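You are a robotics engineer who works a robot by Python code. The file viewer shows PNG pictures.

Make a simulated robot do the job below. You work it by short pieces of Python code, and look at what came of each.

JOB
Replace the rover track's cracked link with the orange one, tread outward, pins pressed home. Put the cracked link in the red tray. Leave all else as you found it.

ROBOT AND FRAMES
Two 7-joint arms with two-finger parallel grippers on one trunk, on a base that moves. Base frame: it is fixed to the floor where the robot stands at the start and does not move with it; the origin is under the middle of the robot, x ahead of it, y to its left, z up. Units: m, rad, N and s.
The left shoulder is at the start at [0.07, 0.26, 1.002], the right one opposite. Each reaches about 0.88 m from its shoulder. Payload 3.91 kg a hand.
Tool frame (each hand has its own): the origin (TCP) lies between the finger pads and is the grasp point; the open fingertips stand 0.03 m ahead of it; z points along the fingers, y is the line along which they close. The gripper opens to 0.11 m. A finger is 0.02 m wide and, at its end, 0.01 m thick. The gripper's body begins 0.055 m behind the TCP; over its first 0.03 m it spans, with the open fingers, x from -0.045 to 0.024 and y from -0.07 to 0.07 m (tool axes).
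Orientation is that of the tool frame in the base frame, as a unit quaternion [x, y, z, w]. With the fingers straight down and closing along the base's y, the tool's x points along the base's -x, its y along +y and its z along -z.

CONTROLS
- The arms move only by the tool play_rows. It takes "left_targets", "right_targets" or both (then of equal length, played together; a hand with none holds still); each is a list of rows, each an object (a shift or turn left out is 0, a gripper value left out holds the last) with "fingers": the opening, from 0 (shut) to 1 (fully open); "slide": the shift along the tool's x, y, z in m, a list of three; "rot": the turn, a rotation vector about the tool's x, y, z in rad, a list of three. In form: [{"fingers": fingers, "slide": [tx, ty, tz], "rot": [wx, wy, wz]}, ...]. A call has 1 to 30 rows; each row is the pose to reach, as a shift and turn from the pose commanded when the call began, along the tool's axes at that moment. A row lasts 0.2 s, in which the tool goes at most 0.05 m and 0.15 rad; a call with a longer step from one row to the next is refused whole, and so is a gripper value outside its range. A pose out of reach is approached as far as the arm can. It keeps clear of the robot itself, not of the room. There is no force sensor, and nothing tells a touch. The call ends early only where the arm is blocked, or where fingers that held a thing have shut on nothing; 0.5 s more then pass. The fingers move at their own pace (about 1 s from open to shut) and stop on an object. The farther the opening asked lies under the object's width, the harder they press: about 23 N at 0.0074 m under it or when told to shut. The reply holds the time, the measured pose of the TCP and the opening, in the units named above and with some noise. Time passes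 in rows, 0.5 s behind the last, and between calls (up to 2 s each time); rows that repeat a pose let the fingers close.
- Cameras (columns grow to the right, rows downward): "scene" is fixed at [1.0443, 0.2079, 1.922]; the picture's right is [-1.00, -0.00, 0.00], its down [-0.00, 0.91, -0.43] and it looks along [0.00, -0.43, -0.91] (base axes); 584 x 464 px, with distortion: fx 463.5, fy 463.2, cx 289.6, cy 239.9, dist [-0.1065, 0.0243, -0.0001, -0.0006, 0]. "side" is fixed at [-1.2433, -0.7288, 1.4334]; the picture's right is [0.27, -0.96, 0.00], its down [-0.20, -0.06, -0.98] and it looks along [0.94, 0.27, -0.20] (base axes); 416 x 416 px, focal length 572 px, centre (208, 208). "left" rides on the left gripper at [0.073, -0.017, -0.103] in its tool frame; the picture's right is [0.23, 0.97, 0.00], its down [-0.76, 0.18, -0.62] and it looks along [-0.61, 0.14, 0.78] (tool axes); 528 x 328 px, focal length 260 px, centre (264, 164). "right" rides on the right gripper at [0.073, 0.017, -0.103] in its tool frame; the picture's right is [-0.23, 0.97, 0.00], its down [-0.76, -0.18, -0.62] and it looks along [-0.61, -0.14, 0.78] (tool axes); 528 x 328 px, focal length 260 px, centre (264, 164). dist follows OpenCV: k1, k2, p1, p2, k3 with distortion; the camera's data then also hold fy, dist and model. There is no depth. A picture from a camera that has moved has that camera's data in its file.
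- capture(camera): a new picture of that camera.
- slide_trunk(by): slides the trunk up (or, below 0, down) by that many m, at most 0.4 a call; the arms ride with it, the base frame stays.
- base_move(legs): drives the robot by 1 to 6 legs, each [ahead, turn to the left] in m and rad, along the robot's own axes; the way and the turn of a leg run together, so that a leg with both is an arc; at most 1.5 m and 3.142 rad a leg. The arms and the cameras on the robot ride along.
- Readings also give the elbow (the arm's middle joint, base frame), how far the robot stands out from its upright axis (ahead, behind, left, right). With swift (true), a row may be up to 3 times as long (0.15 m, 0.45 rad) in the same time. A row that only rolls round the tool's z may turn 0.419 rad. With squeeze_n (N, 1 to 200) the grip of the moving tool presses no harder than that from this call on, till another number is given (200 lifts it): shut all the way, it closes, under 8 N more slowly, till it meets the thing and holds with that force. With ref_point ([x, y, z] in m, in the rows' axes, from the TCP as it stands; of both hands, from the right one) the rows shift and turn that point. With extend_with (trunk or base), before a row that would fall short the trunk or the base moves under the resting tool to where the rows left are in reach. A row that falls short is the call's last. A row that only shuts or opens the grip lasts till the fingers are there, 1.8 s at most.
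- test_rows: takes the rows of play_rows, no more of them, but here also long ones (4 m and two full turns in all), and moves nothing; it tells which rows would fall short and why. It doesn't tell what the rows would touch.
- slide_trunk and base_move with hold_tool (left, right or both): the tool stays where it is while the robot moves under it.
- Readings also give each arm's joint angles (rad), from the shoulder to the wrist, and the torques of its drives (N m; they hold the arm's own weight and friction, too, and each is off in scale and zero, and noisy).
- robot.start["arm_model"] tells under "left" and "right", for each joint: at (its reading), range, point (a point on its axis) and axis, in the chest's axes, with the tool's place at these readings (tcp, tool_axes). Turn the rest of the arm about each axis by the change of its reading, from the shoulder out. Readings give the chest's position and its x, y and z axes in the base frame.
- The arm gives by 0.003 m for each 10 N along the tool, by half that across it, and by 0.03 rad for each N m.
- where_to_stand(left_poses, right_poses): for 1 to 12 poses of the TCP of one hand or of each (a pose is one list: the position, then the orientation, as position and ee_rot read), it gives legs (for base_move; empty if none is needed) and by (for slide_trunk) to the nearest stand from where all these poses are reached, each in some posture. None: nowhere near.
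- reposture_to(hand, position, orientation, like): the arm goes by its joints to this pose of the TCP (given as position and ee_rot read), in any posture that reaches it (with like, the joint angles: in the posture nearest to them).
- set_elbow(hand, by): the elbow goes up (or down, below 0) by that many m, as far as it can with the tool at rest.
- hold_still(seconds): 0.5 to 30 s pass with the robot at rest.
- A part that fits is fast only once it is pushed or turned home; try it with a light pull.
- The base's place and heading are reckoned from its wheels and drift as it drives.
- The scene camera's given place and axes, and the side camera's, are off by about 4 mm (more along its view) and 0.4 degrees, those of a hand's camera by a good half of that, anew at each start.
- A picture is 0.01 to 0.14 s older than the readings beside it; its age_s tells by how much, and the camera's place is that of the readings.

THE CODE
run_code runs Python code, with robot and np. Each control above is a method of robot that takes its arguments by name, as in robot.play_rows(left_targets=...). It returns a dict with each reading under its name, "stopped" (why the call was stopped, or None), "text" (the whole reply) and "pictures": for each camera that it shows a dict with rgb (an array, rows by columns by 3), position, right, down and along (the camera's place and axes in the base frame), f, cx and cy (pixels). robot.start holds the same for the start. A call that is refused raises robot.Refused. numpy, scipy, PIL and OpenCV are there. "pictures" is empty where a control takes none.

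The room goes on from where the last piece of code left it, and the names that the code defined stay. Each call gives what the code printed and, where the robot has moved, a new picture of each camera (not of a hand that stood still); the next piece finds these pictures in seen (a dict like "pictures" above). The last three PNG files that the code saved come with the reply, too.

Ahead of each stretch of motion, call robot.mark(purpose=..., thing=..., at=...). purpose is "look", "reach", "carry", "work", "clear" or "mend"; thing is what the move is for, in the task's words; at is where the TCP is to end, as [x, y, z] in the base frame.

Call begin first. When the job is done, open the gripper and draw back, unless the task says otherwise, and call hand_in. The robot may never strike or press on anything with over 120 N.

Request:
begin()

```text
The code runs in /workdir/runs/start0.
t: 0.0
left_position: [0.5853, 0.1017, 1.0685]
left_ee_rot: [0.0, 1.0, 0.001, 0.001]
left_opening: 0.11
left_joint angles: [2.402, -0.204, -2.552, 0.878, -1.44, 1.314, 2.278]
left_joint torques: [30.19, 4.65, 0.62, -5.34, 0.17, 0.05, -0.03]
left_elbow: [0.3392, 0.1667, 1.2534]
right_position: [0.5368, -0.3359, 0.966]
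right_ee_rot: [0.0, 1.0, 0.0, 0.001]
right_opening: 0.11
right_joint angles: [2.353, 0.581, -2.182, 1.573, -1.459, 0.63, 2.395]
right_joint torques: [24.74, -3.71, 4.54, -1.73, -0.15, -0.12, 0.16]
right_elbow: [0.3139, -0.4463, 1.2211]
trunk travel left (down, up): [-0.512, 0.428]
robot x, y, heading: [-0.0035, -0.0001, -0.002]
stands out: [0.639, 0.284, 0.327, 0.531]
chest position: [0.0004, 0.0, 1.0013]
chest axes: [[1.0, 0.0, -0.0002], [0.0, 1.0, 0.0002], [0.0002, -0.0002, 1.0]]
at 0 s; pictures: scene, right, left, side
```

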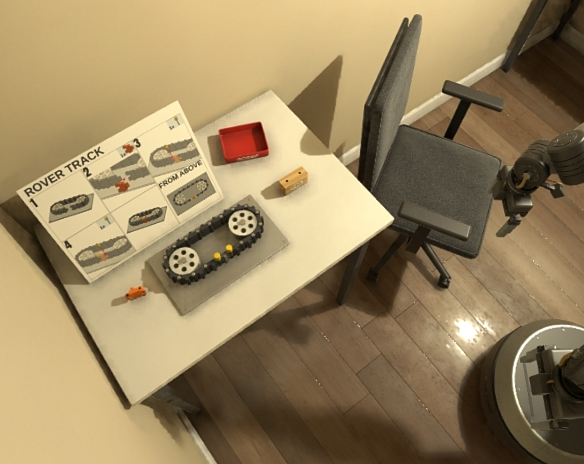

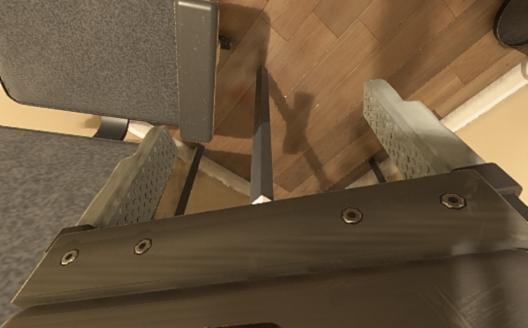

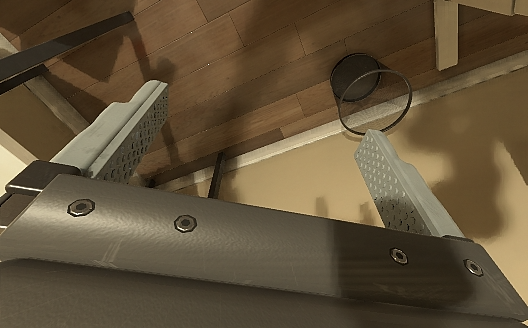

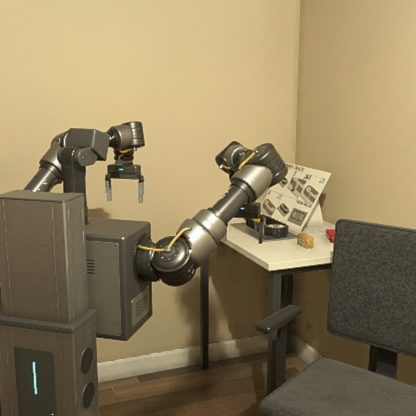

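```python
from PIL import Image
import cv2, json
print(robot.start.keys())
print(robot.start['text'])
print(robot.start['arm_model'])
P=robot.start['pictures']
for k,v in P.items(): print(k,{a:(b if a!='rgb' else b.shape) for a,b in v.items()})
def crop(p,box,s,name):
    im=Image.fromarray(p['rgb'] if isinstance(p,dict) else p).crop(box)
    im=im.resize((int(im.width*s),int(im.height*s)),Image.LANCZOS); im.save(name)
crop(P['scene'],(10,90,240,300),5,'a.png')
crop(P['scene'],(110,170,320,330),6,'b.png')
crop(P['side'],(220,140,360,280),7,'c.png')
```

```text
dict_keys(['stopped', 'text', 't', 'left_position', 'left_ee_rot', 'left_opening', 'left_joint angles', 'left_joint torques', 'left_elbow', 'right_position', 'right_ee_rot', 'right_opening', 'right_joint angles', 'right_joint torques', 'right_elbow', 'trunk travel left (down, up)', 'robot x, y, heading', 'stands out', 'chest position', 'chest axes', 'pictures', 'arm_model'])
t: 0.0
left_position: [0.5853, 0.1017, 1.0685]
left_ee_rot: [0.0, 1.0, 0.001, 0.001]
left_opening: 0.11
left_joint angles: [2.402, -0.204, -2.552, 0.878, -1.44, 1.314, 2.278]
left_joint torques: [30.19, 4.65, 0.62, -5.34, 0.17, 0.05, -0.03]
left_elbow: [0.3392, 0.1667, 1.2534]
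right_position: [0.5368, -0.3359, 0.966]
right_ee_rot: [0.0, 1.0, 0.0, 0.001]
right_opening: 0.11
right_joint angles: [2.353, 0.581, -2.182, 1.573, -1.459, 0.63, 2.395]
right_joint torques: [24.74, -3.71, 4.54, -1.73, -0.15, -0.12, 0.16]
right_elbow: [0.3139, -0.4463, 1.2211]
trunk travel left (down, up): [-0.512, 0.428]
robot x, y, heading: [-0.0035, -0.0001, -0.002]
stands out: [0.639, 0.284, 0.327, 0.531]
chest position: [0.0004, 0.0, 1.0013]
chest axes: [[1.0, 0.0, -0.0002], [0.0, 1.0, 0.0002], [0.0002, -0.0002, 1.0]]
{'left': {'at': [2.40122, -0.20368, -2.55185, 0.87738, -1.44025, 1.31476, 2.27748], 'range': [[-1.15192, 2.96706], [-0.40143, 2.56563], [-2.56563, 2.56563], [0.03491, 2.51327], [-1.46608, 1.46608], [-2.00713, 2.00713], [-3.00197, 3.00197]], 'point': [[0.0698, 0.1879, 0.0001], [0.0698, 0.2603, 0.0], [0.1448, 0.2374, 0.0821], [0.3364, 0.1669, 0.2537], [0.5355, 0.0457, 0.2762], [0.5842, 0.1028, 0.2565], [0.5842, 0.1028, 0.2015]], 'axis': [[0.0, -1.0, 0.0002], [-0.7383, 0.0001, 0.6744], [-0.6605, 0.2021, -0.7231], [0.5239, 0.8139, -0.2511], [-0.1642, -0.1928, -0.9674], [-0.7605, 0.6494, -0.0004], [-0.0003, 0.0002, 1.0]], 'slides': [False, False, False, False, False, False, False], 'tcp': [0.5842, 0.1027, 0.0665], 'tool_axes': [[-1.0, 0.0, -0.0003], [0.0, 1.0, -0.0002], [0.0003, -0.0002, -1.0]]}, 'right': {'at': [2.35253, 0.58189, -2.18096, 1.57184, -1.45997, 0.62954, 2.39529], 'range': [[-1.15192, 2.96706], [-0.40143, 2.56563], [-2.56563, 2.56563], [0.03491, 2.51327], [-1.46608, 1.46608], [-2.00713, 2.00713], [-3.00197, 3.00197]], 'point': [[0.0698, -0.1876, 0.0001], [0.0698, -0.26, 0.0001], [0.1371, -0.3224, 0.067], [0.3165, -0.4467, 0.2202], [0.5027, -0.3047, 0.2176], [0.5362, -0.3357, 0.1549], [0.5361, -0.3358, 0.0999]], 'axis': [[0.0, -1.0, 0.0002], [0.7047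, -0.0001, -0.7095], [0.5927, -0.5496, 0.5888], [-0.3541, 0.4788, 0.8034], [0.5934, -0.5489, 0.5887], [0.6792, 0.734, -0.0003], [-0.0003, -0.0002, -1.0]], 'slides': [False, False, False, False, False, False, False], 'tcp': [0.5361, -0.3358, -0.0351], 'tool_axes': [[-1.0, 0.0004, 0.0003], [0.0004, 1.0, -0.0002], [-0.0003, -0.0002, -1.0]]}}
scene {'position': array([1.0443, 0.2079, 1.922 ]), 'right': array([-1.    , -0.0047,  0.    ]), 'down': array([-0.0042,  0.905 , -0.4254]), 'along': array([ 0.002 , -0.4254, -0.905 ]), 'f': 463.5, 'cx': 289.6, 'cy': 239.9, 'fy': 463.2, 'dist': array([-1.065e-01,  2.430e-02, -1.000e-04, -6.000e-04,  0.000e+00]), 'model': 'radial', 'age_s': 0.026, 'rgb': (464, 584, 3)}
right {'position': array([ 0.4633, -0.3181,  1.0683]), 'right': array([ 0.2288,  0.9735, -0.001 ]), 'down': array([ 0.7616, -0.1784,  0.623 ]), 'along': array([ 0.6063, -0.1433, -0.7823]), 'f': 260.3, 'cx': 264.0, 'cy': 164.0, 'age_s': 0.028, 'rgb': (328, 528, 3)}
left {'position': array([0.5123, 0.086 , 1.1715]), 'right': array([-0.2273,  0.9738, -0.0014]), 'down': array([0.7611, 0.1785, 0.6236]), 'along': array([ 0.6076,  0.1407, -0.7818]), 'f': 260.3, 'cx': 264.0, 'cy': 164.0, 'age_s': 0.024, 'rgb': (328, 528, 3)}
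side {'position': array([-1.2433, -0.7288,  1.4334]), 'right': array([ 0.2745, -0.9616,  0.    ]), 'down': array([-0.197 , -0.0562, -0.9788]), 'along': array([ 0.9412,  0.2687, -0.2049]), 'f': 571.5, 'cx': 208.0, 'cy': 208.0, 'age_s': 0.048, 'rgb': (416, 416, 3)}
at 0 s; pictures: a.png, b.png, c.png
```

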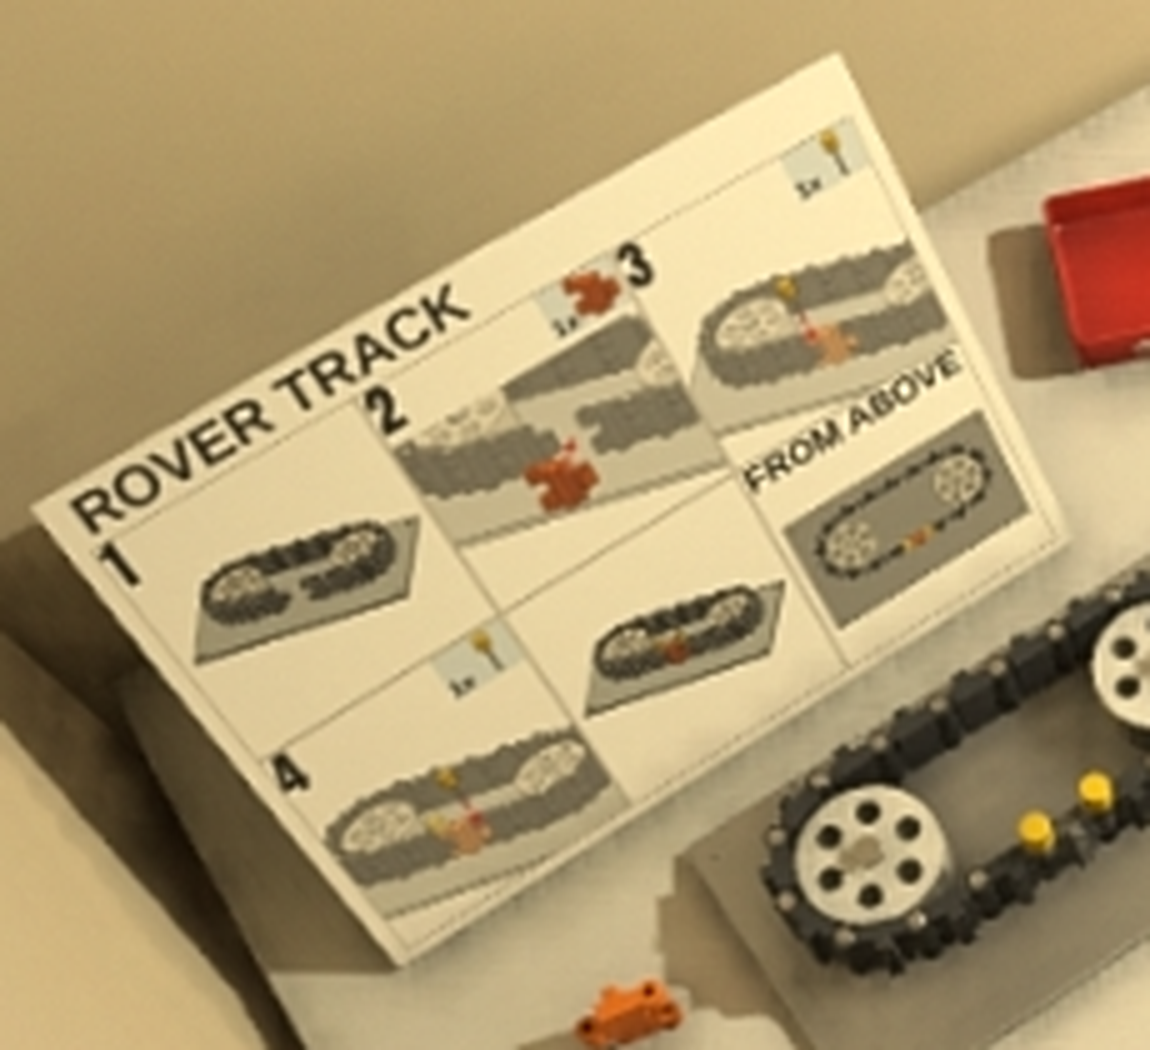

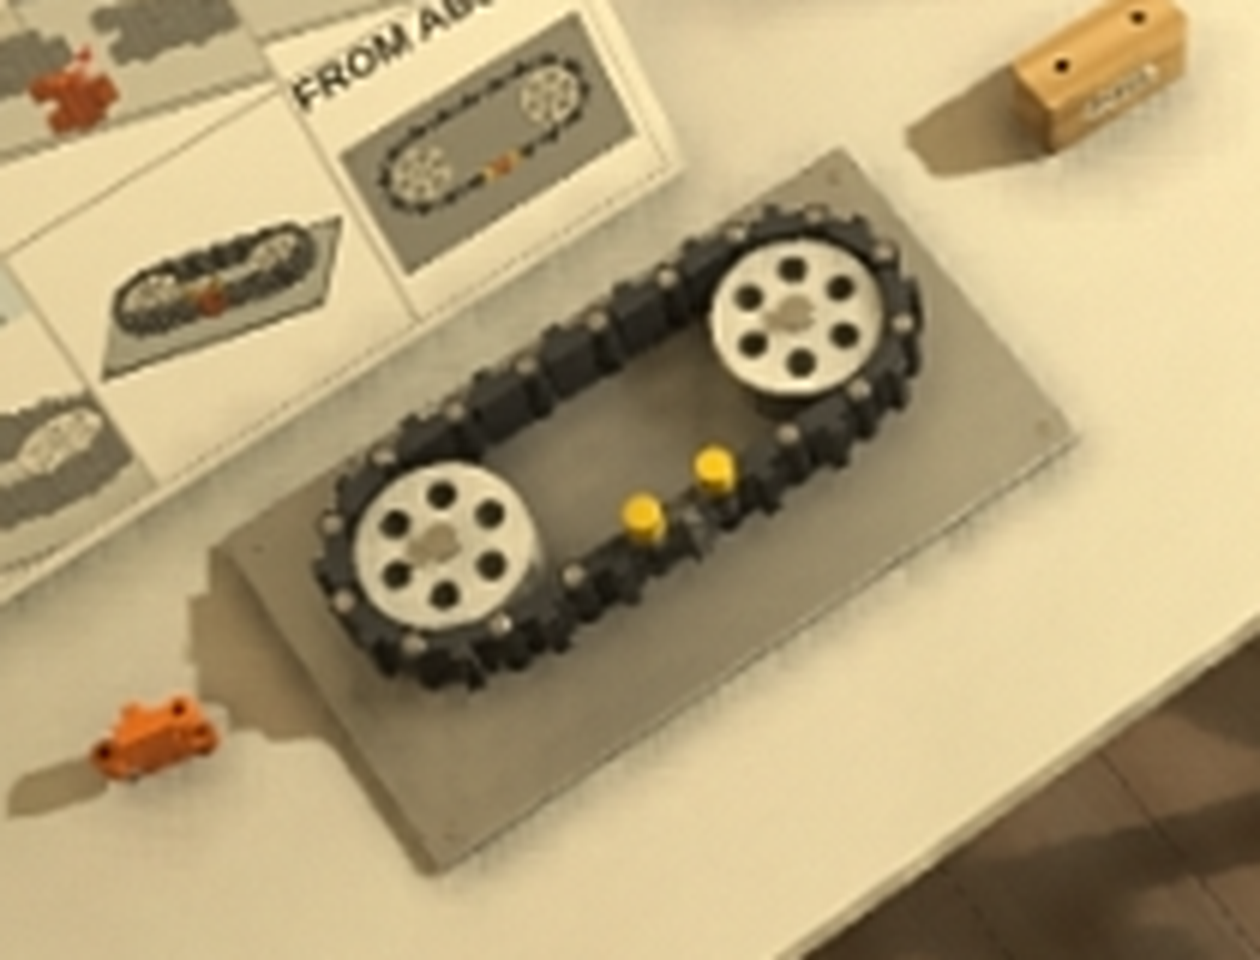

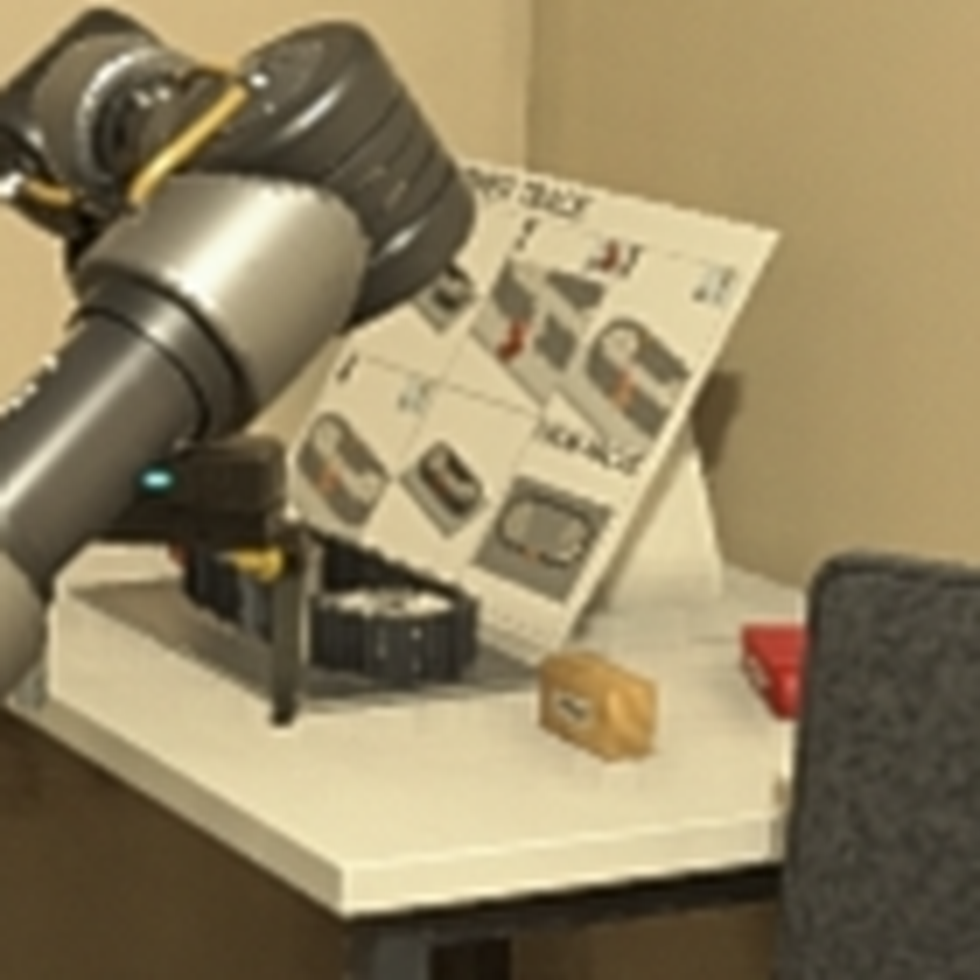

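```python
from scipy.spatial.transform import Rotation as R
np.set_printoptions(precision=4,suppress=True)
def avg(cam,n=8):
    ps=[robot.capture(camera=cam)['pictures'][cam] for _ in range(n)]
    p=dict(ps[-1]); p['rgb']=np.clip(np.mean([q['rgb'].astype(float) for q in ps],0)+.5,0,255).astype(np.uint8)
    for k in ['position','right','down','along']: p[k]=np.mean([q[k] for q in ps],0)
    return p
def ray(p,u,v):
    if 'dist' in p:
        K=np.array([[p['f'],0,p['cx']],[0,p['fy'],p['cy']],[0,0,1]])
        x,y=cv2.undistortPoints(np.array([[[u,v]]],float),K,np.array(p['dist']))[0,0]
    else: x,y=(u-p['cx'])/p['f'],(v-p['cy'])/p['f']
    d=p['right']*x+p['down']*y+p['along']; return p['position'],d/np.linalg.norm(d)
def onz(p,u,v,z):
    o,d=ray(p,u,v); return o+d*(z-o[2])/d[2]
def proj(p,X):
    X=np.asarray(X,float)-p['position']
    x=X@p['right']/(X@p['along']); y=X@p['down']/(X@p['along'])
    if 'dist' in p:
        k1,k2,p1,p2,k3=p['dist']; r2=x*x+y*y; s=1+k1*r2+k2*r2*r2
        x,y=x*s+2*p1*x*y+p2*(r2+2*x*x),y*s+p1*(r2+2*y*y)+2*p2*x*y
    return np.stack([p['cx']+p['f']*x,p['cy']+p.get('fy',p['f'])*y],-1)
def tri(obs):
    A=np.zeros((3,3));b=np.zeros(3)
    for p,u,v in obs:
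        o,d=ray(p,u,v);M=np.eye(3)-np.outer(d,d);A+=M;b+=M@o
    X=np.linalg.solve(A,b)
    return X,[proj(p,X)-[u,v] for p,u,v in obs]
S0=avg('scene');D0=avg('side')
print(tri([(S0,394,218),(D0,220+343/7,140+873/7)]))
print(tri([(S0,10+835/5,90+54/5),(D0,220+778/7,140+236/7)]))
crop(S0,(0,0,584,464),2.5,'a.png')
crop(S0,(190,225,260,285),16,'b.png')
crop(S0,(115,275,165,315),20,'c.png')
```

```text
(array([ 0.7591, -0.3901,  0.797 ]), [array([-0.0836, -0.3182]), array([-0.238 ,  0.1114])])
(array([ 1.3204, -0.5654,  1.064 ]), [array([0.1101, 0.5281]), array([ 0.2055, -0.1739])])
at 0 s; pictures: a.png, b.png, c.png
```

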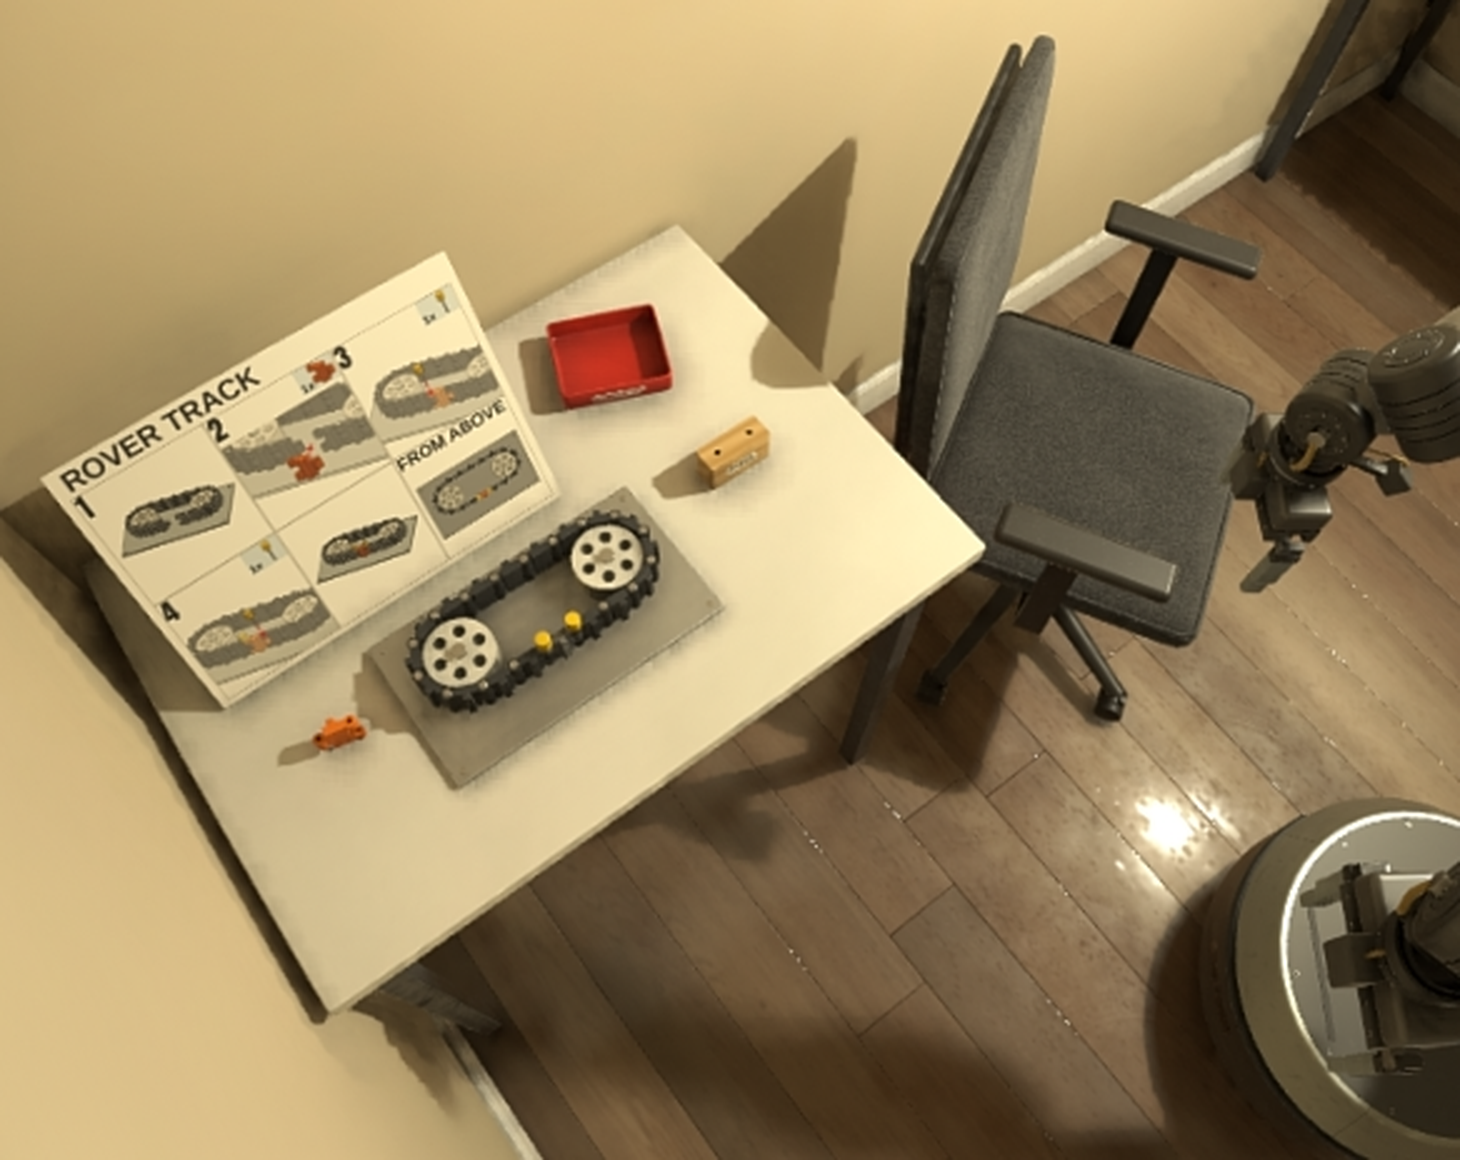

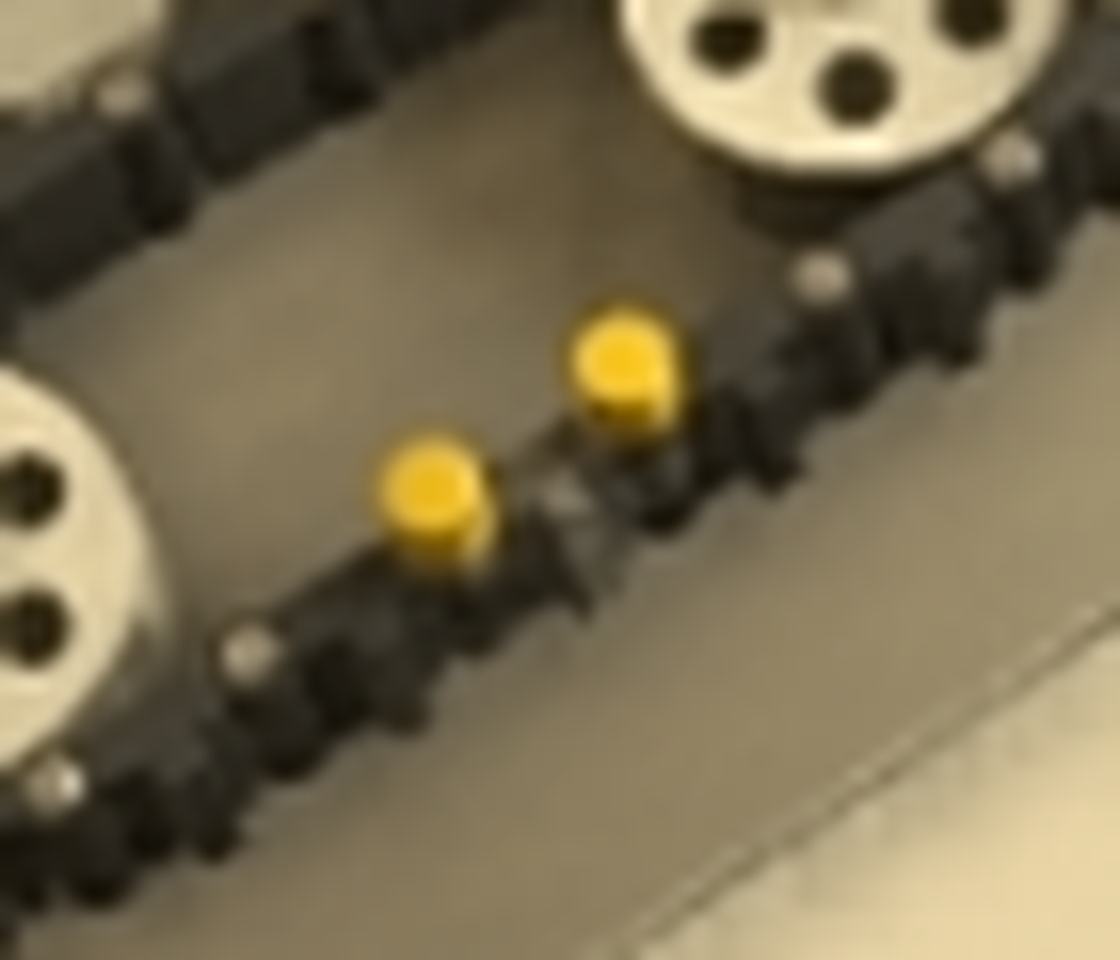

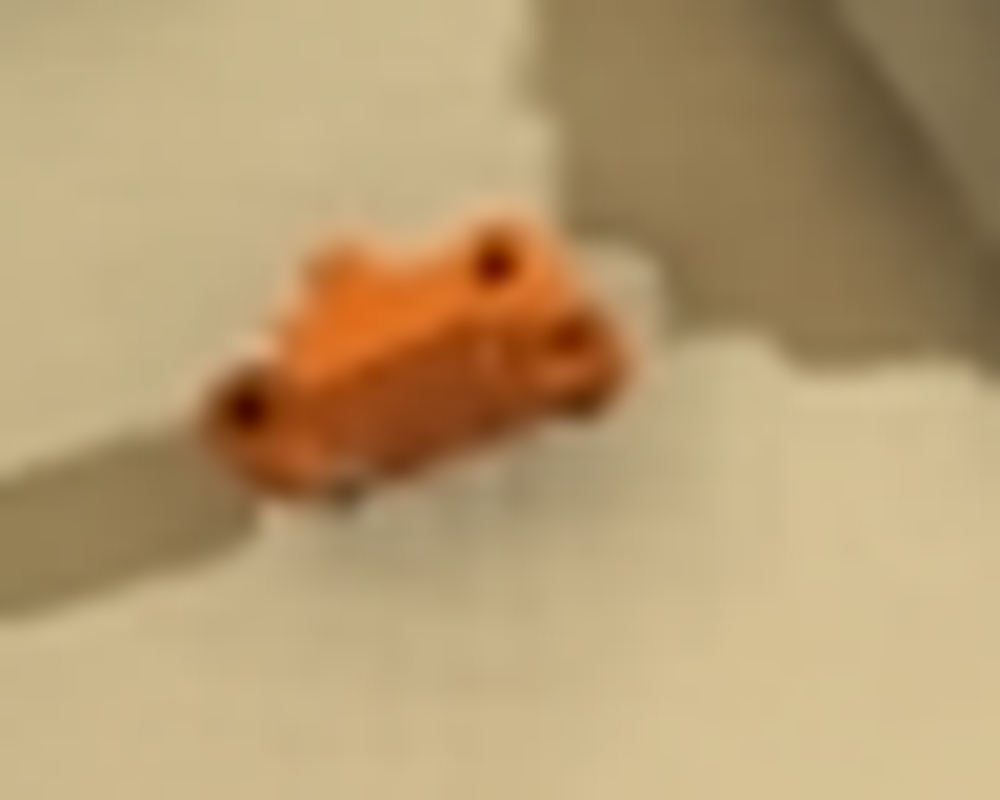

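```python
ZT=0.797
pts={'tc_near_r':(985/2.5,546/2.5,ZT),'tc_near_l':(330/2.5,1010/2.5,ZT),'tc_far_r':(677/2.5,226/2.5,ZT),
'plateFL':(110+437/6,170+872/6,ZT+.004),'plateFR':(110+1076/6,170+435/6,ZT+.004),'plateBR':(110+840/6,170+147/6,ZT+.004),'plateBL':(110+218/6,170+545/6,ZT+.004),
'pinL':(190+432/16,225+487/16,ZT+.065),'pinR':(190+622/16,225+358/16,ZT+.065),
'rivL':(190+248/16,225+655/16,ZT+.045),'rivR':(190+820/16,225+277/16,ZT+.045),
'hole1':(110+1062/6,170+66/6,ZT+.04),'hole2':(110+1137/6,170+17/6,ZT+.04),
'or1':(115+245/20,275+408/20,ZT+.03),'or2':(115+494/20,275+262/20,ZT+.04),
'tray':(610/2.5,352/2.5,ZT+.03),'sheetBL':(225/2.5,707/2.5,ZT),'sheetBR':(560/2.5,497/2.5,ZT),'sheetTL':(41/2.5,478/2.5,1.064),
'arm1a':(1000/2.5,540/2.5,0.68),'arm1b':(1170/2.5,595/2.5,0.68),'cast1':(1110/2.5,715/2.5,0.0),'cast2':(930/2.5,700/2.5,0.0),'seat':(1190/2.5,645/2.5,0.47),'leg':(850/2.5,762/2.5,0),
'wall1':(450/2.5,1040/2.5,0),'wall2':(540/2.5,1158/2.5,0),'base':(1205/2.5,990/2.5,0.15)}
W={k:onz(S0,*v) for k,v in pts.items()}
for k in W: print(k,W[k])
e=W['tc_near_l']-W['tc_near_r'];print(np.degrees(np.arctan2(e[1],e[0])),np.linalg.norm(e))
e=W['plateFL']-W['plateFR'];print(np.degrees(np.arctan2(e[1],e[0])),np.linalg.norm(e))
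e=W['rivL']-W['rivR'];print(np.degrees(np.arctan2(e[1],e[0])),np.linalg.norm(e))
src=np.float32([[41,478],[443,252],[560,497],[225,707]])/2.5
H=cv2.getPerspectiveTransform(src,np.float32([[0,0],[1400,0],[1400,1000],[0,1000]]))
Image.fromarray(cv2.warpPerspective(S0['rgb'],H,(1400,1000),flags=cv2.INTER_LANCZOS4)).save('a.png')
crop(D0,(0,0,416,416),3,'b.png')
```

```text
tc_near_r [ 0.7591 -0.3878  0.797 ]
tc_near_l [1.4149 0.1072 0.797 ]
tc_far_r [ 1.1094 -0.8502  0.797 ]
plateFL [ 1.3128 -0.1091  0.801 ]
plateFR [ 1.0475 -0.3114  0.801 ]
plateBR [ 1.1586 -0.4594  0.801 ]
plateBL [ 1.425  -0.2561  0.801 ]
pinL [ 1.2275 -0.2467  0.862 ]
pinR [ 1.1991 -0.2689  0.862 ]
rivL [ 1.258  -0.2263  0.842 ]
rivR [ 1.171  -0.2923  0.842 ]
hole1 [ 1.0547 -0.4816  0.837 ]
hole2 [ 1.0201 -0.5086  0.837 ]
or1 [ 1.4526 -0.1512  0.827 ]
or2 [ 1.4199 -0.1674  0.837 ]
tray [ 1.1814 -0.6262  0.827 ]
sheetBL [ 1.5691 -0.1941  0.797 ]
sheetBR [ 1.2315 -0.4476  0.797 ]
sheetTL [ 1.658 -0.313  1.064]
arm1a [ 0.7101 -0.4582  0.68  ]
arm1b [ 0.509  -0.3847  0.68  ]
cast1 [ 0.3628 -0.4728  0.    ]
cast2 [ 0.6833 -0.5012  0.    ]
seat [ 0.4021 -0.4084  0.47  ]
leg [ 0.8297 -0.3871  0.    ]
wall1 [1.4785 0.0772 0.    ]
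wall2 [1.325  0.2489 0.    ]
base [0.3241 0.0182 0.15  ]
37.04342683998334 0.8217051494379572
37.31030685380079 0.3336485016601922
37.173010052496224 0.10927550467508636
at 0 s; pictures: a.png, b.png
```

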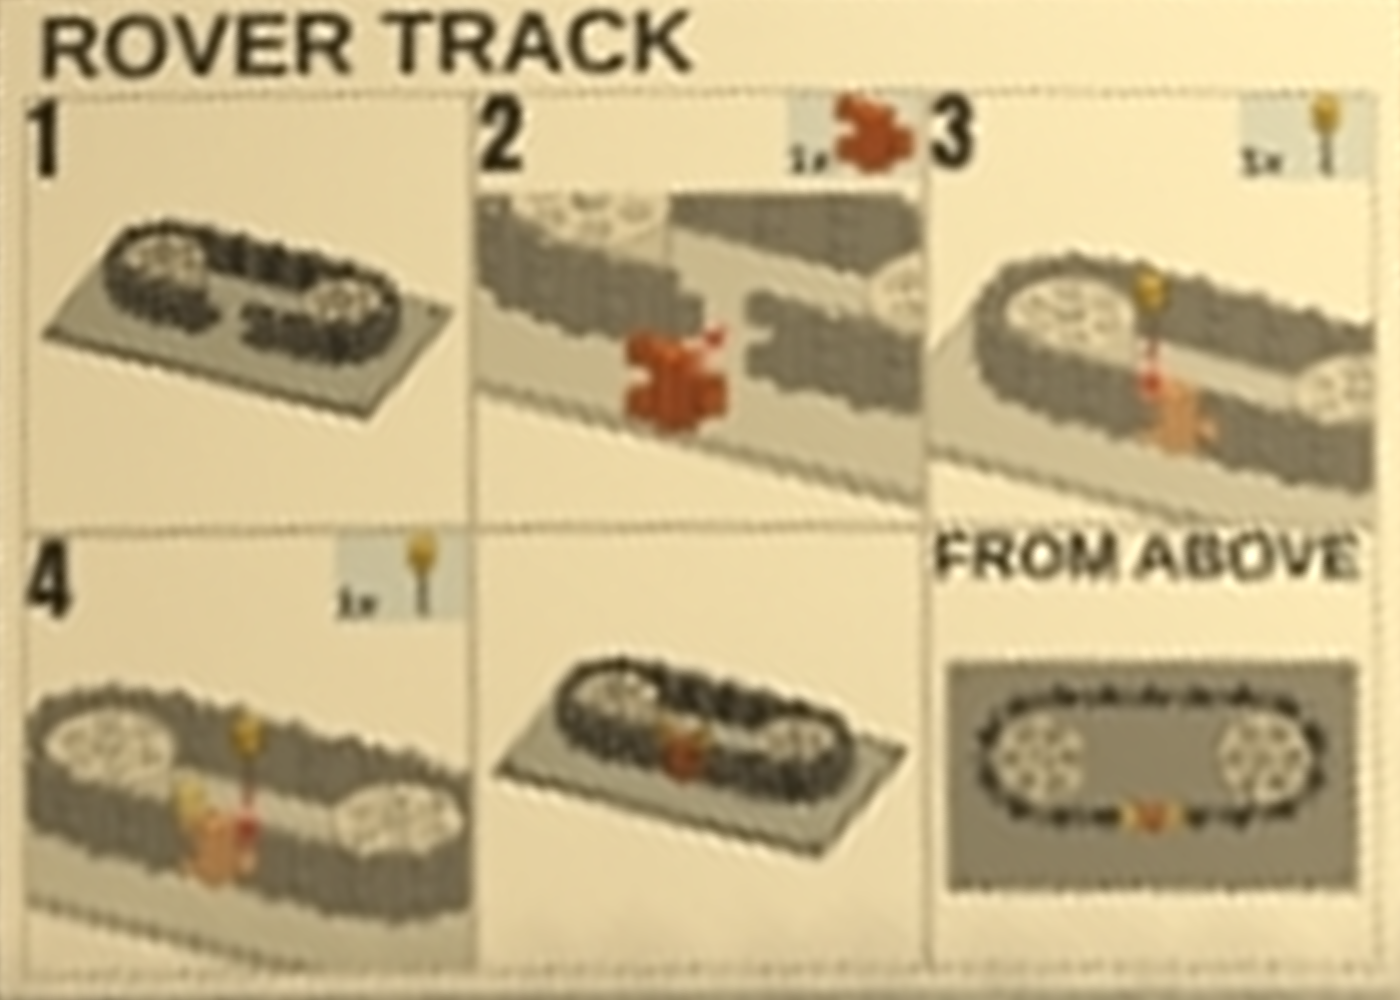

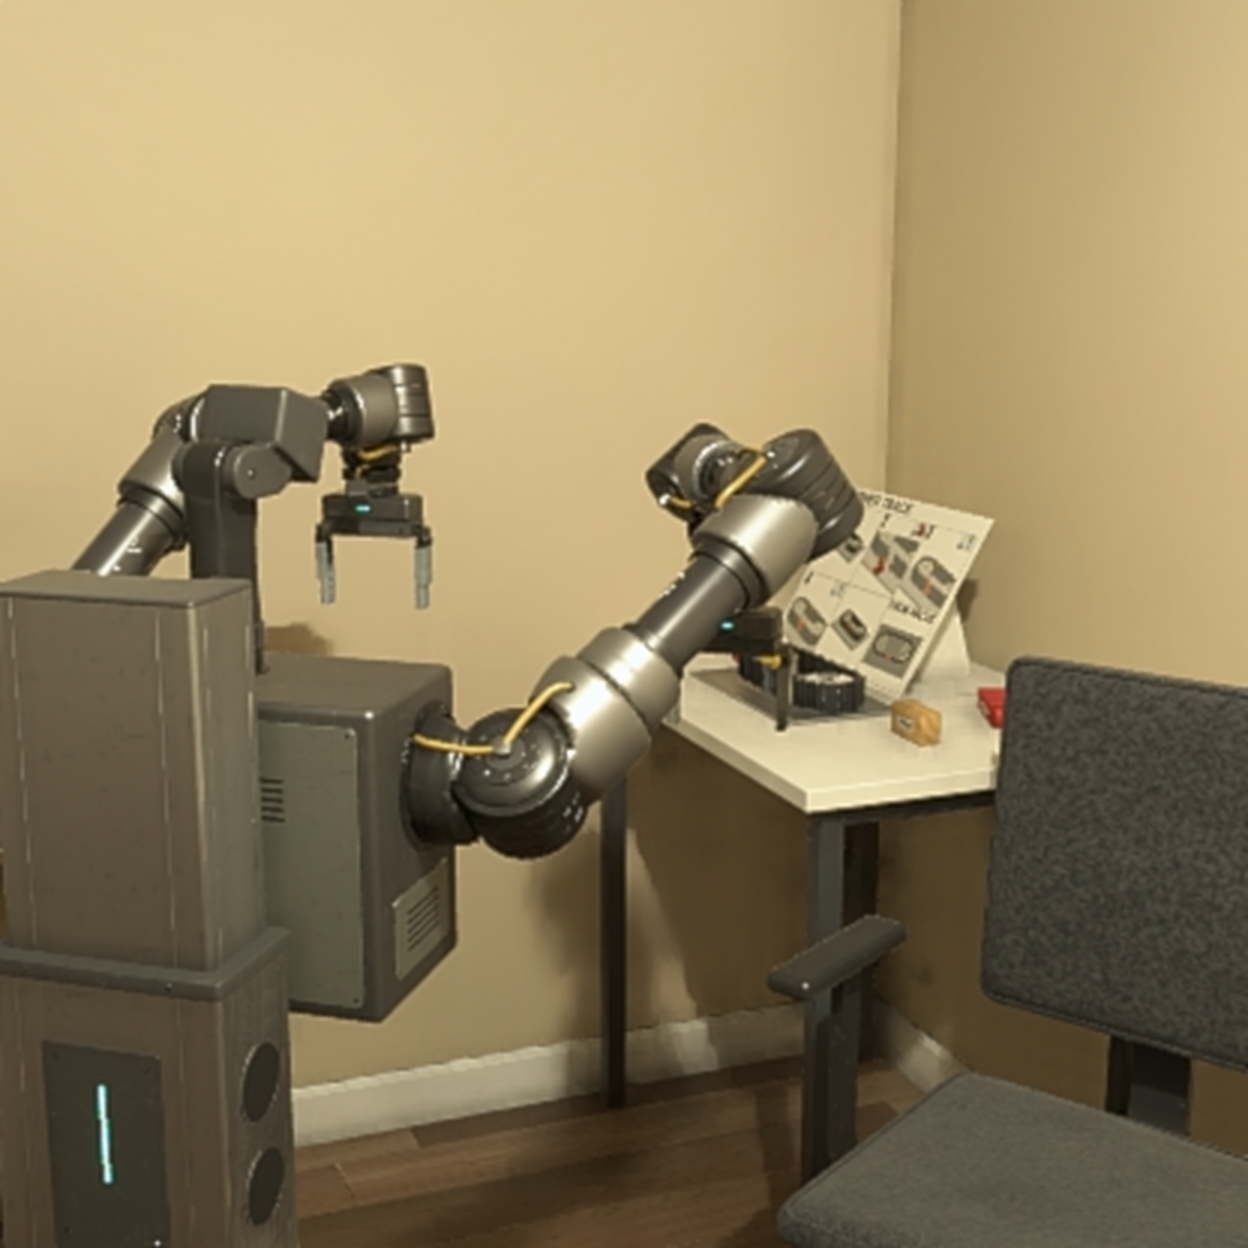

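```python
from scipy.optimize import least_squares
AM=robot.start['arm_model']
def fk(h,q):
    m=AM[h]; Rm=np.eye(3); t=np.zeros(3); pts=[]
    for i in range(7):
        p=np.array(m['point'][i]);a=np.array(m['axis'][i]);a=a/np.linalg.norm(a)
        pts.append(Rm@p+t)
        Ri=R.from_rotvec(a*(q[i]-m['at'][i])).as_matrix()
        t=Rm@(p-Ri@p)+t; Rm=Rm@Ri
    return Rm@np.array(m['tcp'])+t, Rm@np.array(m['tool_axes']).T, np.array(pts)
def ik(h,pos,Rt,q0,w=0.002):
    lo,hi=np.array(AM[h]['range']).T
    def f(q):
        p,Rm,_=fk(h,q)
        return np.r_[p-pos,0.2*R.from_matrix(Rm@Rt.T).as_rotvec(),w*(q-q0)]
    s=least_squares(f,np.clip(q0,lo+1e-3,hi-1e-3),bounds=(lo,hi))
    return s.x,np.linalg.norm(s.fun[:6])
def Rdown(yaw):  # yaw 0: tool x = -x
    return R.from_euler('z',yaw).as_matrix()@np.diag([-1.,1,-1])
# base ring
for z in (0.2,0.25,0.3):
    print(z,[np.round(onz(S0,u/2.5,v/2.5,z)[:2],3) for u,v in [(1283,960),(1400,815),(1330,850),(1320,1080),(1235,960),(1370,800)]])
rng=np.random.default_rng(0)
for h,pos in (('right',[0.45,0.08,0]),('left',[0.45,0.08,0])):
  for dz in (-0.13,-0.3,-0.45):
    print(h,dz)
    lo,hi=np.array(AM[h]['range']).T
    sols=[]
    for k in range(14):
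        q,e=ik(h,np.array(pos)+[0,0,dz],Rdown(0),rng.uniform(lo,hi),w=0.0003)
        if e<1e-3: sols.append(q)
    for q in sorted(sols,key=lambda q:q[0]): print('  ',np.round(q,2),np.round(fk(h,q)[2][3],2))
```

```text
0.2 [array([ 0.219, -0.017]), array([-0.014, -0.233]), array([ 0.113, -0.18 ]), array([0.192, 0.154]), array([ 0.292, -0.018]), array([ 0.031, -0.258])]
0.25 [array([ 0.243, -0.01 ]), array([ 0.017, -0.22 ]), array([ 0.14 , -0.169]), array([0.217, 0.155]), array([ 0.314, -0.012]), array([ 0.06 , -0.245])]
0.3 [array([ 0.267, -0.004]), array([ 0.047, -0.208]), array([ 0.167, -0.158]), array([0.242, 0.157]), array([ 0.336, -0.005]), array([ 0.09 , -0.231])]
right -0.13
   [ 2.02 -0.19 -1.71  1.5  -1.37  0.46 -3.  ] [ 0.4  -0.16  0.16]
   [ 2.02 -0.19 -1.71  1.5  -1.37  0.46 -3.  ] [ 0.4  -0.16  0.16]
   [ 2.02 -0.19 -1.71  1.5  -1.37  0.46 -3.  ] [ 0.4  -0.16  0.16]
right -0.3
   [ 2.02 -0.4  -2.36  1.59 -0.59  0.39 -2.69] [ 0.39 -0.09  0.13]
right -0.45
   [ 0.41 -0.29 -0.79  1.36  0.33 -1.87  0.51] [ 0.23 -0.13 -0.32]
   [ 1.13 -0.23 -1.55  1.08 -1.47 -0.44  2.84] [ 0.4  -0.15 -0.15]
   [ 1.13 -0.23 -1.55  1.08 -1.47 -0.44  2.84] [ 0.4  -0.15 -0.15]
   [ 1.13 -0.23 -1.55  1.08 -1.46 -0.44  2.85] [ 0.4  -0.15 -0.15]
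   [ 1.13 -0.23 -1.56  1.08 -1.46 -0.43  2.85] [ 0.4  -0.15 -0.15]
left -0.13
   [ 1.97  0.23 -1.63  1.93 -1.46  0.38 -3.  ] [0.42 0.32 0.14]
   [ 2.48 -0.   -2.43  2.   -0.49  0.55 -2.81] [0.32 0.24 0.28]
left -0.3
left -0.45
   [ 0.2  -0.23 -0.2   1.72 -0.44 -2.01  0.65] [ 0.17  0.17 -0.35]
   [ 0.22 -0.14 -0.36  1.74 -0.13 -1.99  0.5 ] [ 0.18  0.2  -0.36]
   [ 0.24 -0.09 -0.48  1.74  0.09 -1.99  0.4 ] [ 0.19  0.21 -0.36]
   [ 0.3  -0.   -0.66  1.72  0.44 -2.01  0.23] [ 0.21  0.24 -0.35]
   [ 1.15  0.21 -1.59  1.58 -1.47 -0.41  2.93] [ 0.41  0.31 -0.15]
   [ 1.3   0.19 -1.84  1.62 -1.27 -0.29  3.  ] [ 0.43  0.3  -0.11]
   [ 1.65 -0.06 -2.5   1.71 -0.64 -0.03 -3.  ] [0.45 0.22 0.  ]
   [ 1.68 -0.1  -2.57  1.72 -0.56 -0.02 -2.97] [0.45 0.21 0.01]
at 0 s; pictures: none, as the robot has not moved
```

```python
import time
def rod(a,th):
    K=np.array([[0,-a[2],a[1]],[a[2],0,-a[0]],[-a[1],a[0],0]])
    return np.eye(3)+np.sin(th)[:,None,None]*K+(1-np.cos(th))[:,None,None]*(K@K)
def fkb(h,Q):
    m=AM[h];n=len(Q);Rm=np.tile(np.eye(3),(n,1,1));t=np.zeros((n,3));ps=[];ax=[]
    for i in range(7):
        p=np.array(m['point'][i]);a=np.array(m['axis'][i]);a=a/np.linalg.norm(a)
        ps.append(Rm@p+t);ax.append(Rm@a)
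        Ri=rod(a,Q[:,i]-m['at'][i])
        t=np.einsum('nij,nj->ni',Rm,p-Ri@p)+t;Rm=Rm@Ri
    return Rm@np.array(m['tcp'])+t,Rm@np.array(m['tool_axes']).T,np.stack(ps,1),np.stack(ax,1)
def ikall(h,pos,zdir=(0,0,-1),n=150):
    lo,hi=np.array(AM[h]['range']).T
    Q=rng.uniform(lo,hi,(n,7));zd=np.array(zdir,float)
    for it in range(40):
        p,Rm,ps,ax=fkb(h,Q);z=Rm[:,:,2]
        e=np.c_[pos-p,0.2*(zd-z)]
        J=np.concatenate([np.cross(ax,p[:,None]-ps),0.2*np.cross(ax,z[:,None])],2).transpose(0,2,1)
        dq=np.einsum('nji,nj->ni',J,np.linalg.solve(J@J.transpose(0,2,1)+1e-4*np.eye(6),e[...,None])[...,0])
        dq*=np.minimum(1,0.5/(np.abs(dq).max(1,keepdims=True)+1e-9))
        Q=np.clip(Q+dq,lo,hi)
    ok=np.linalg.norm(e,axis=1)<1e-3
    Q=Q[ok];mg=np.minimum(Q-lo,hi-Q)[:,:6].min(1) if len(Q) else np.array([])
    return Q,mg
t0=time.time()
for dz in (-0.13,-0.23,-0.33,-0.43):
    print('dz',dz,' rows x; cols y (right arm)',[-0.3,-0.2,-0.1,0,0.1,0.2])
    for x in (0.35,0.45,0.55,0.65,0.72):
        row=[]
        for y in (-0.3,-0.2,-0.1,0,0.1,0.2):
            Q,mg=ikall('right',np.array([x,y,dz]),n=100)
            s=Q[:,2]<-1.2
            row.append(mg[s].max() if s.any() else -1)
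        print(x,np.round(row,2))
print(time.time()-t0)
```

```text
dz -0.13  rows x; cols y (right arm) [-0.3, -0.2, -0.1, 0, 0.1, 0.2]
0.35 [ 0.02  0.03  0.16  0.36  0.15 -1.  ]
0.45 [ 0.31  0.39  0.43  0.35  0.14 -1.  ]
0.55 [ 0.22  0.29  0.38  0.29 -1.   -1.  ]
0.65 [ 0.22  0.24  0.19  0.01 -1.   -1.  ]
0.72 [-1 -1 -1 -1 -1 -1]
dz -0.23  rows x; cols y (right arm) [-0.3, -0.2, -0.1, 0, 0.1, 0.2]
0.35 [ 0.    0.02  0.15  0.33  0.11 -1.  ]
0.45 [ 0.31  0.38  0.35  0.37  0.13 -1.  ]
0.55 [ 0.29  0.37  0.42  0.3   0.02 -1.  ]
0.65 [ 0.26  0.09  0.32  0.07 -1.   -1.  ]
0.72 [-1 -1 -1 -1 -1 -1]
dz -0.33  rows x; cols y (right arm) [-0.3, -0.2, -0.1, 0, 0.1, 0.2]
0.35 [ 0.11  0.12  0.25  0.25  0.03 -1.  ]
0.45 [ 0.37  0.4   0.41  0.35  0.11 -1.  ]
0.55 [ 0.36  0.39  0.42  0.28 -1.   -1.  ]
0.65 [ 0.35  0.33  0.33  0.03 -1.   -1.  ]
0.72 [-1 -1 -1 -1 -1 -1]
dz -0.43  rows x; cols y (right arm) [-0.3, -0.2, -0.1, 0, 0.1, 0.2]
0.35 [ 0.32  0.33  0.37  0.24  0.06 -1.  ]
0.45 [ 0.44  0.37  0.42  0.34  0.08 -1.  ]
0.55 [ 0.41  0.45  0.37  0.27 -1.   -1.  ]
0.65 [ 0.32  0.35  0.24 -1.   -1.   -1.  ]
0.72 [-1 -1 -1 -1 -1 -1]
4.761512994766235
at 0 s; pictures: none, as the robot has not moved
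```

```python
th0=np.radians(37.15-90)
Uv=np.array([np.cos(th0),np.sin(th0),0]);Vv=np.array([-np.sin(th0),np.cos(th0),0]);O0=np.array([1.2135,-0.258,0])
def uv0(X): X=np.asarray(X)-O0; return np.stack([X@Uv,X@Vv,X[...,2]],-1)
tg={'link':np.array([1.2135,-0.258,0.87]),'orange':np.array([1.436,-0.159,0.85]),'block':np.array([1.037,-0.495,0.87]),'tray':np.array([1.175,-0.62,0.86])}
for off,dist,lat in ((20,0.48,0),(24,0.48,0),(24,0.47,-0.02)):
  hd=th0+np.radians(off);Rb=R.from_euler('z',hd).as_matrix()
  c=O0-Rb@[dist,lat,0]
  print('off',off,'c',c,uv0(c),'leg',np.linalg.norm(c-W['leg']))
  for cz in (1.0,1.15):
    C=c+[0,0,cz]
    for h,k in (('right','link'),('right','block'),('right','tray'),('left','link'),('left','orange')):
        pl=Rb.T@(tg[k]-C);Q,mg=ikall(h,pl,n=250);s=Q[:,2]<-1.2;Q=Q[s];mg=mg[s]
        if not len(Q): print(cz,h,k,pl,'none');continue
        el=uv0(fkb(h,Q)[2][:,3]@Rb.T+C);b=mg.argmax()
        print(cz,h,k,np.round(pl,2),'mg %.2f'%mg[b],np.round(Q[b,:6],2),'elb',np.round(el[b],2),'Vrange %.2f %.2f'%(el[:,1].min(),el[:,1].max()))
crop(S0,(120,360,260,464),8,'a.png')
```

```text
off 20 c [0.8103 0.0024 0.    ] [-0.4511 -0.1642  0.    ] leg 0.3899187343985343
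1.0 right link [ 0.48 -0.   -0.13] mg 0.37 [ 2.19 -0.04 -2.01  1.69 -1.03  0.56] elb [-0.02 -0.24  1.21] Vrange -0.24 -0.19
1.0 right block [ 0.46 -0.29 -0.13] mg 0.31 [ 2.33  0.66 -2.24  2.08 -1.15  0.43] elb [ 0.  -0.5  1.2] Vrange -0.52 -0.47
1.0 right tray [ 0.64 -0.32 -0.14] mg 0.19 [ 2.05  0.37 -2.31  1.1  -1.28  0.64] elb [ 0.05 -0.38  1.15] Vrange -0.38 -0.37
1.0 left link [ 0.48 -0.   -0.13] mg 0.37 [ 2.18 -0.03 -1.98  1.68 -1.07  0.55] elb [-0.16  0.18  1.2 ] Vrange 0.07 0.20
1.0 left orange [ 0.61  0.2  -0.15] mg 0.30 [ 2.09  0.24 -2.26  1.36 -1.13  0.6 ] elb [-0.18  0.28  1.17] Vrange 0.25 0.30
1.15 right link [ 0.48 -0.   -0.28] mg 0.35 [ 1.84 -0.05 -2.03  1.66 -1.08  0.22] elb [ 0.03 -0.21  1.24] Vrange -0.23 -0.16
1.15 right block [ 0.46 -0.29 -0.28] mg 0.36 [ 1.93  0.69 -2.19  2.06 -1.1   0.06] elb [ 0.06 -0.49  1.24] Vrange -0.52 -0.45
1.15 right tray [ 0.64 -0.32 -0.29] mg 0.34 [ 1.77  0.42 -2.22  1.12 -1.12  0.41] elb [ 0.08 -0.39  1.2 ] Vrange -0.40 -0.37
1.15 left link [ 0.48 -0.   -0.28] mg 0.35 [ 1.83 -0.05 -2.02  1.66 -1.09  0.22] elb [-0.11  0.19  1.23] Vrange 0.09 0.21
1.15 left orange [ 0.61  0.2  -0.3 ] mg 0.37 [ 1.78  0.27 -2.2   1.33 -1.06  0.33] elb [-0.16  0.3   1.21] Vrange 0.27 0.32
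off 24 c [ 0.7931 -0.0264  0.    ] [-0.4385 -0.1952  0.    ] leg 0.36252476938844297
1.0 right link [ 0.48  0.   -0.13] mg 0.37 [ 2.16 -0.03 -1.97  1.68 -1.09  0.55] elb [ 0.01 -0.24  1.2 ] Vrange -0.24 -0.20
1.0 right block [ 0.44 -0.29 -0.13] mg 0.32 [ 2.36  0.69 -2.23  2.17 -1.15  0.42] elb [ 0.03 -0.51  1.21] Vrange -0.52 -0.48
1.0 right tray [ 0.62 -0.34 -0.14] mg 0.19 [ 2.08  0.45 -2.28  1.25 -1.28  0.58] elb [ 0.08 -0.41  1.15] Vrange -0.41 -0.39
1.0 left link [ 0.48  0.   -0.13] mg 0.37 [ 2.16 -0.03 -1.97  1.68 -1.09  0.55] elb [-0.17  0.17  1.2 ] Vrange 0.06 0.19
1.0 left orange [ 0.63  0.19 -0.15] mg 0.30 [ 2.07  0.2  -2.27  1.27 -1.15  0.63] elb [-0.19  0.26  1.16] Vrange 0.23 0.27
1.15 right link [ 0.48  0.   -0.28] mg 0.35 [ 1.84 -0.06 -2.04  1.66 -1.06  0.23] elb [ 0.05 -0.21  1.24] Vrange -0.22 -0.16
1.15 right block [ 0.44 -0.29 -0.28] mg 0.35 [ 1.94  0.7  -2.21  2.15 -1.09  0.03] elb [ 0.09 -0.49  1.24] Vrange -0.52 -0.45
1.15 right tray [ 0.62 -0.34 -0.29] mg 0.34 [ 1.79  0.5  -2.19  1.26 -1.13  0.33] elb [ 0.11 -0.41  1.21] Vrange -0.42 -0.39
1.15 left link [ 0.48  0.   -0.28] mg 0.35 [ 1.84 -0.05 -2.03  1.66 -1.08  0.22] elb [-0.13  0.18  1.24] Vrange 0.08 0.20
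1.15 left orange [ 0.63  0.19 -0.3 ] mg 0.38 [ 1.76  0.23 -2.18  1.23 -1.09  0.36] elb [-0.17  0.28  1.2 ] Vrange 0.25 0.29
off 24 c [ 0.8115 -0.0137  0.    ] [-0.4375 -0.1729  0.    ] leg 0.37380704067124204
1.0 right link [ 0.47 -0.02 -0.13] mg 0.42 [ 2.22  0.01 -2.03  1.78 -1.    0.55] elb [ 0.01 -0.24  1.22] Vrange -0.24 -0.19
1.0 right block [ 0.43 -0.31 -0.13] mg 0.29 [ 2.38  0.74 -2.25  2.2  -1.17  0.41] elb [ 0.03 -0.51  1.2 ] Vrange -0.52 -0.48
1.0 right tray [ 0.61 -0.36 -0.14] mg 0.14 [ 2.16  0.47 -2.42  1.34 -1.15  0.63] elb [ 0.07 -0.4   1.17] Vrange -0.41 -0.39
1.0 left link [ 0.47 -0.02 -0.13] mg 0.33 [ 2.16 -0.07 -1.94  1.67 -1.1   0.55] elb [-0.17  0.17  1.2 ] Vrange 0.06 0.19
1.0 left orange [ 0.62  0.17 -0.15] mg 0.31 [ 2.07  0.18 -2.23  1.31 -1.16  0.61] elb [-0.19  0.27  1.16] Vrange 0.24 0.29
1.15 right link [ 0.47 -0.02 -0.28] mg 0.39 [ 1.87 -0.01 -2.07  1.76 -1.03  0.21] elb [ 0.05 -0.2   1.25] Vrange -0.22 -0.15
1.15 right block [ 0.43 -0.31 -0.28] mg 0.31 [ 1.92  0.79 -2.16  2.17 -1.16  0.01] elb [ 0.08 -0.5   1.23] Vrange -0.52 -0.46
1.15 right tray [ 0.61 -0.36 -0.29] mg 0.33 [ 1.8   0.56 -2.19  1.3  -1.13  0.31] elb [ 0.11 -0.41  1.21] Vrange -0.42 -0.38
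1.15 left link [ 0.47 -0.02 -0.28] mg 0.31 [ 1.79 -0.08 -1.95  1.63 -1.16  0.2 ] elb [-0.12  0.19  1.22] Vrange 0.08 0.20
1.15 left orange [ 0.62  0.17 -0.3 ] mg 0.39 [ 1.77  0.21 -2.17  1.27 -1.08  0.34] elb [-0.16  0.29  1.21] Vrange 0.26 0.31
at 0 s; pictures: a.png
```

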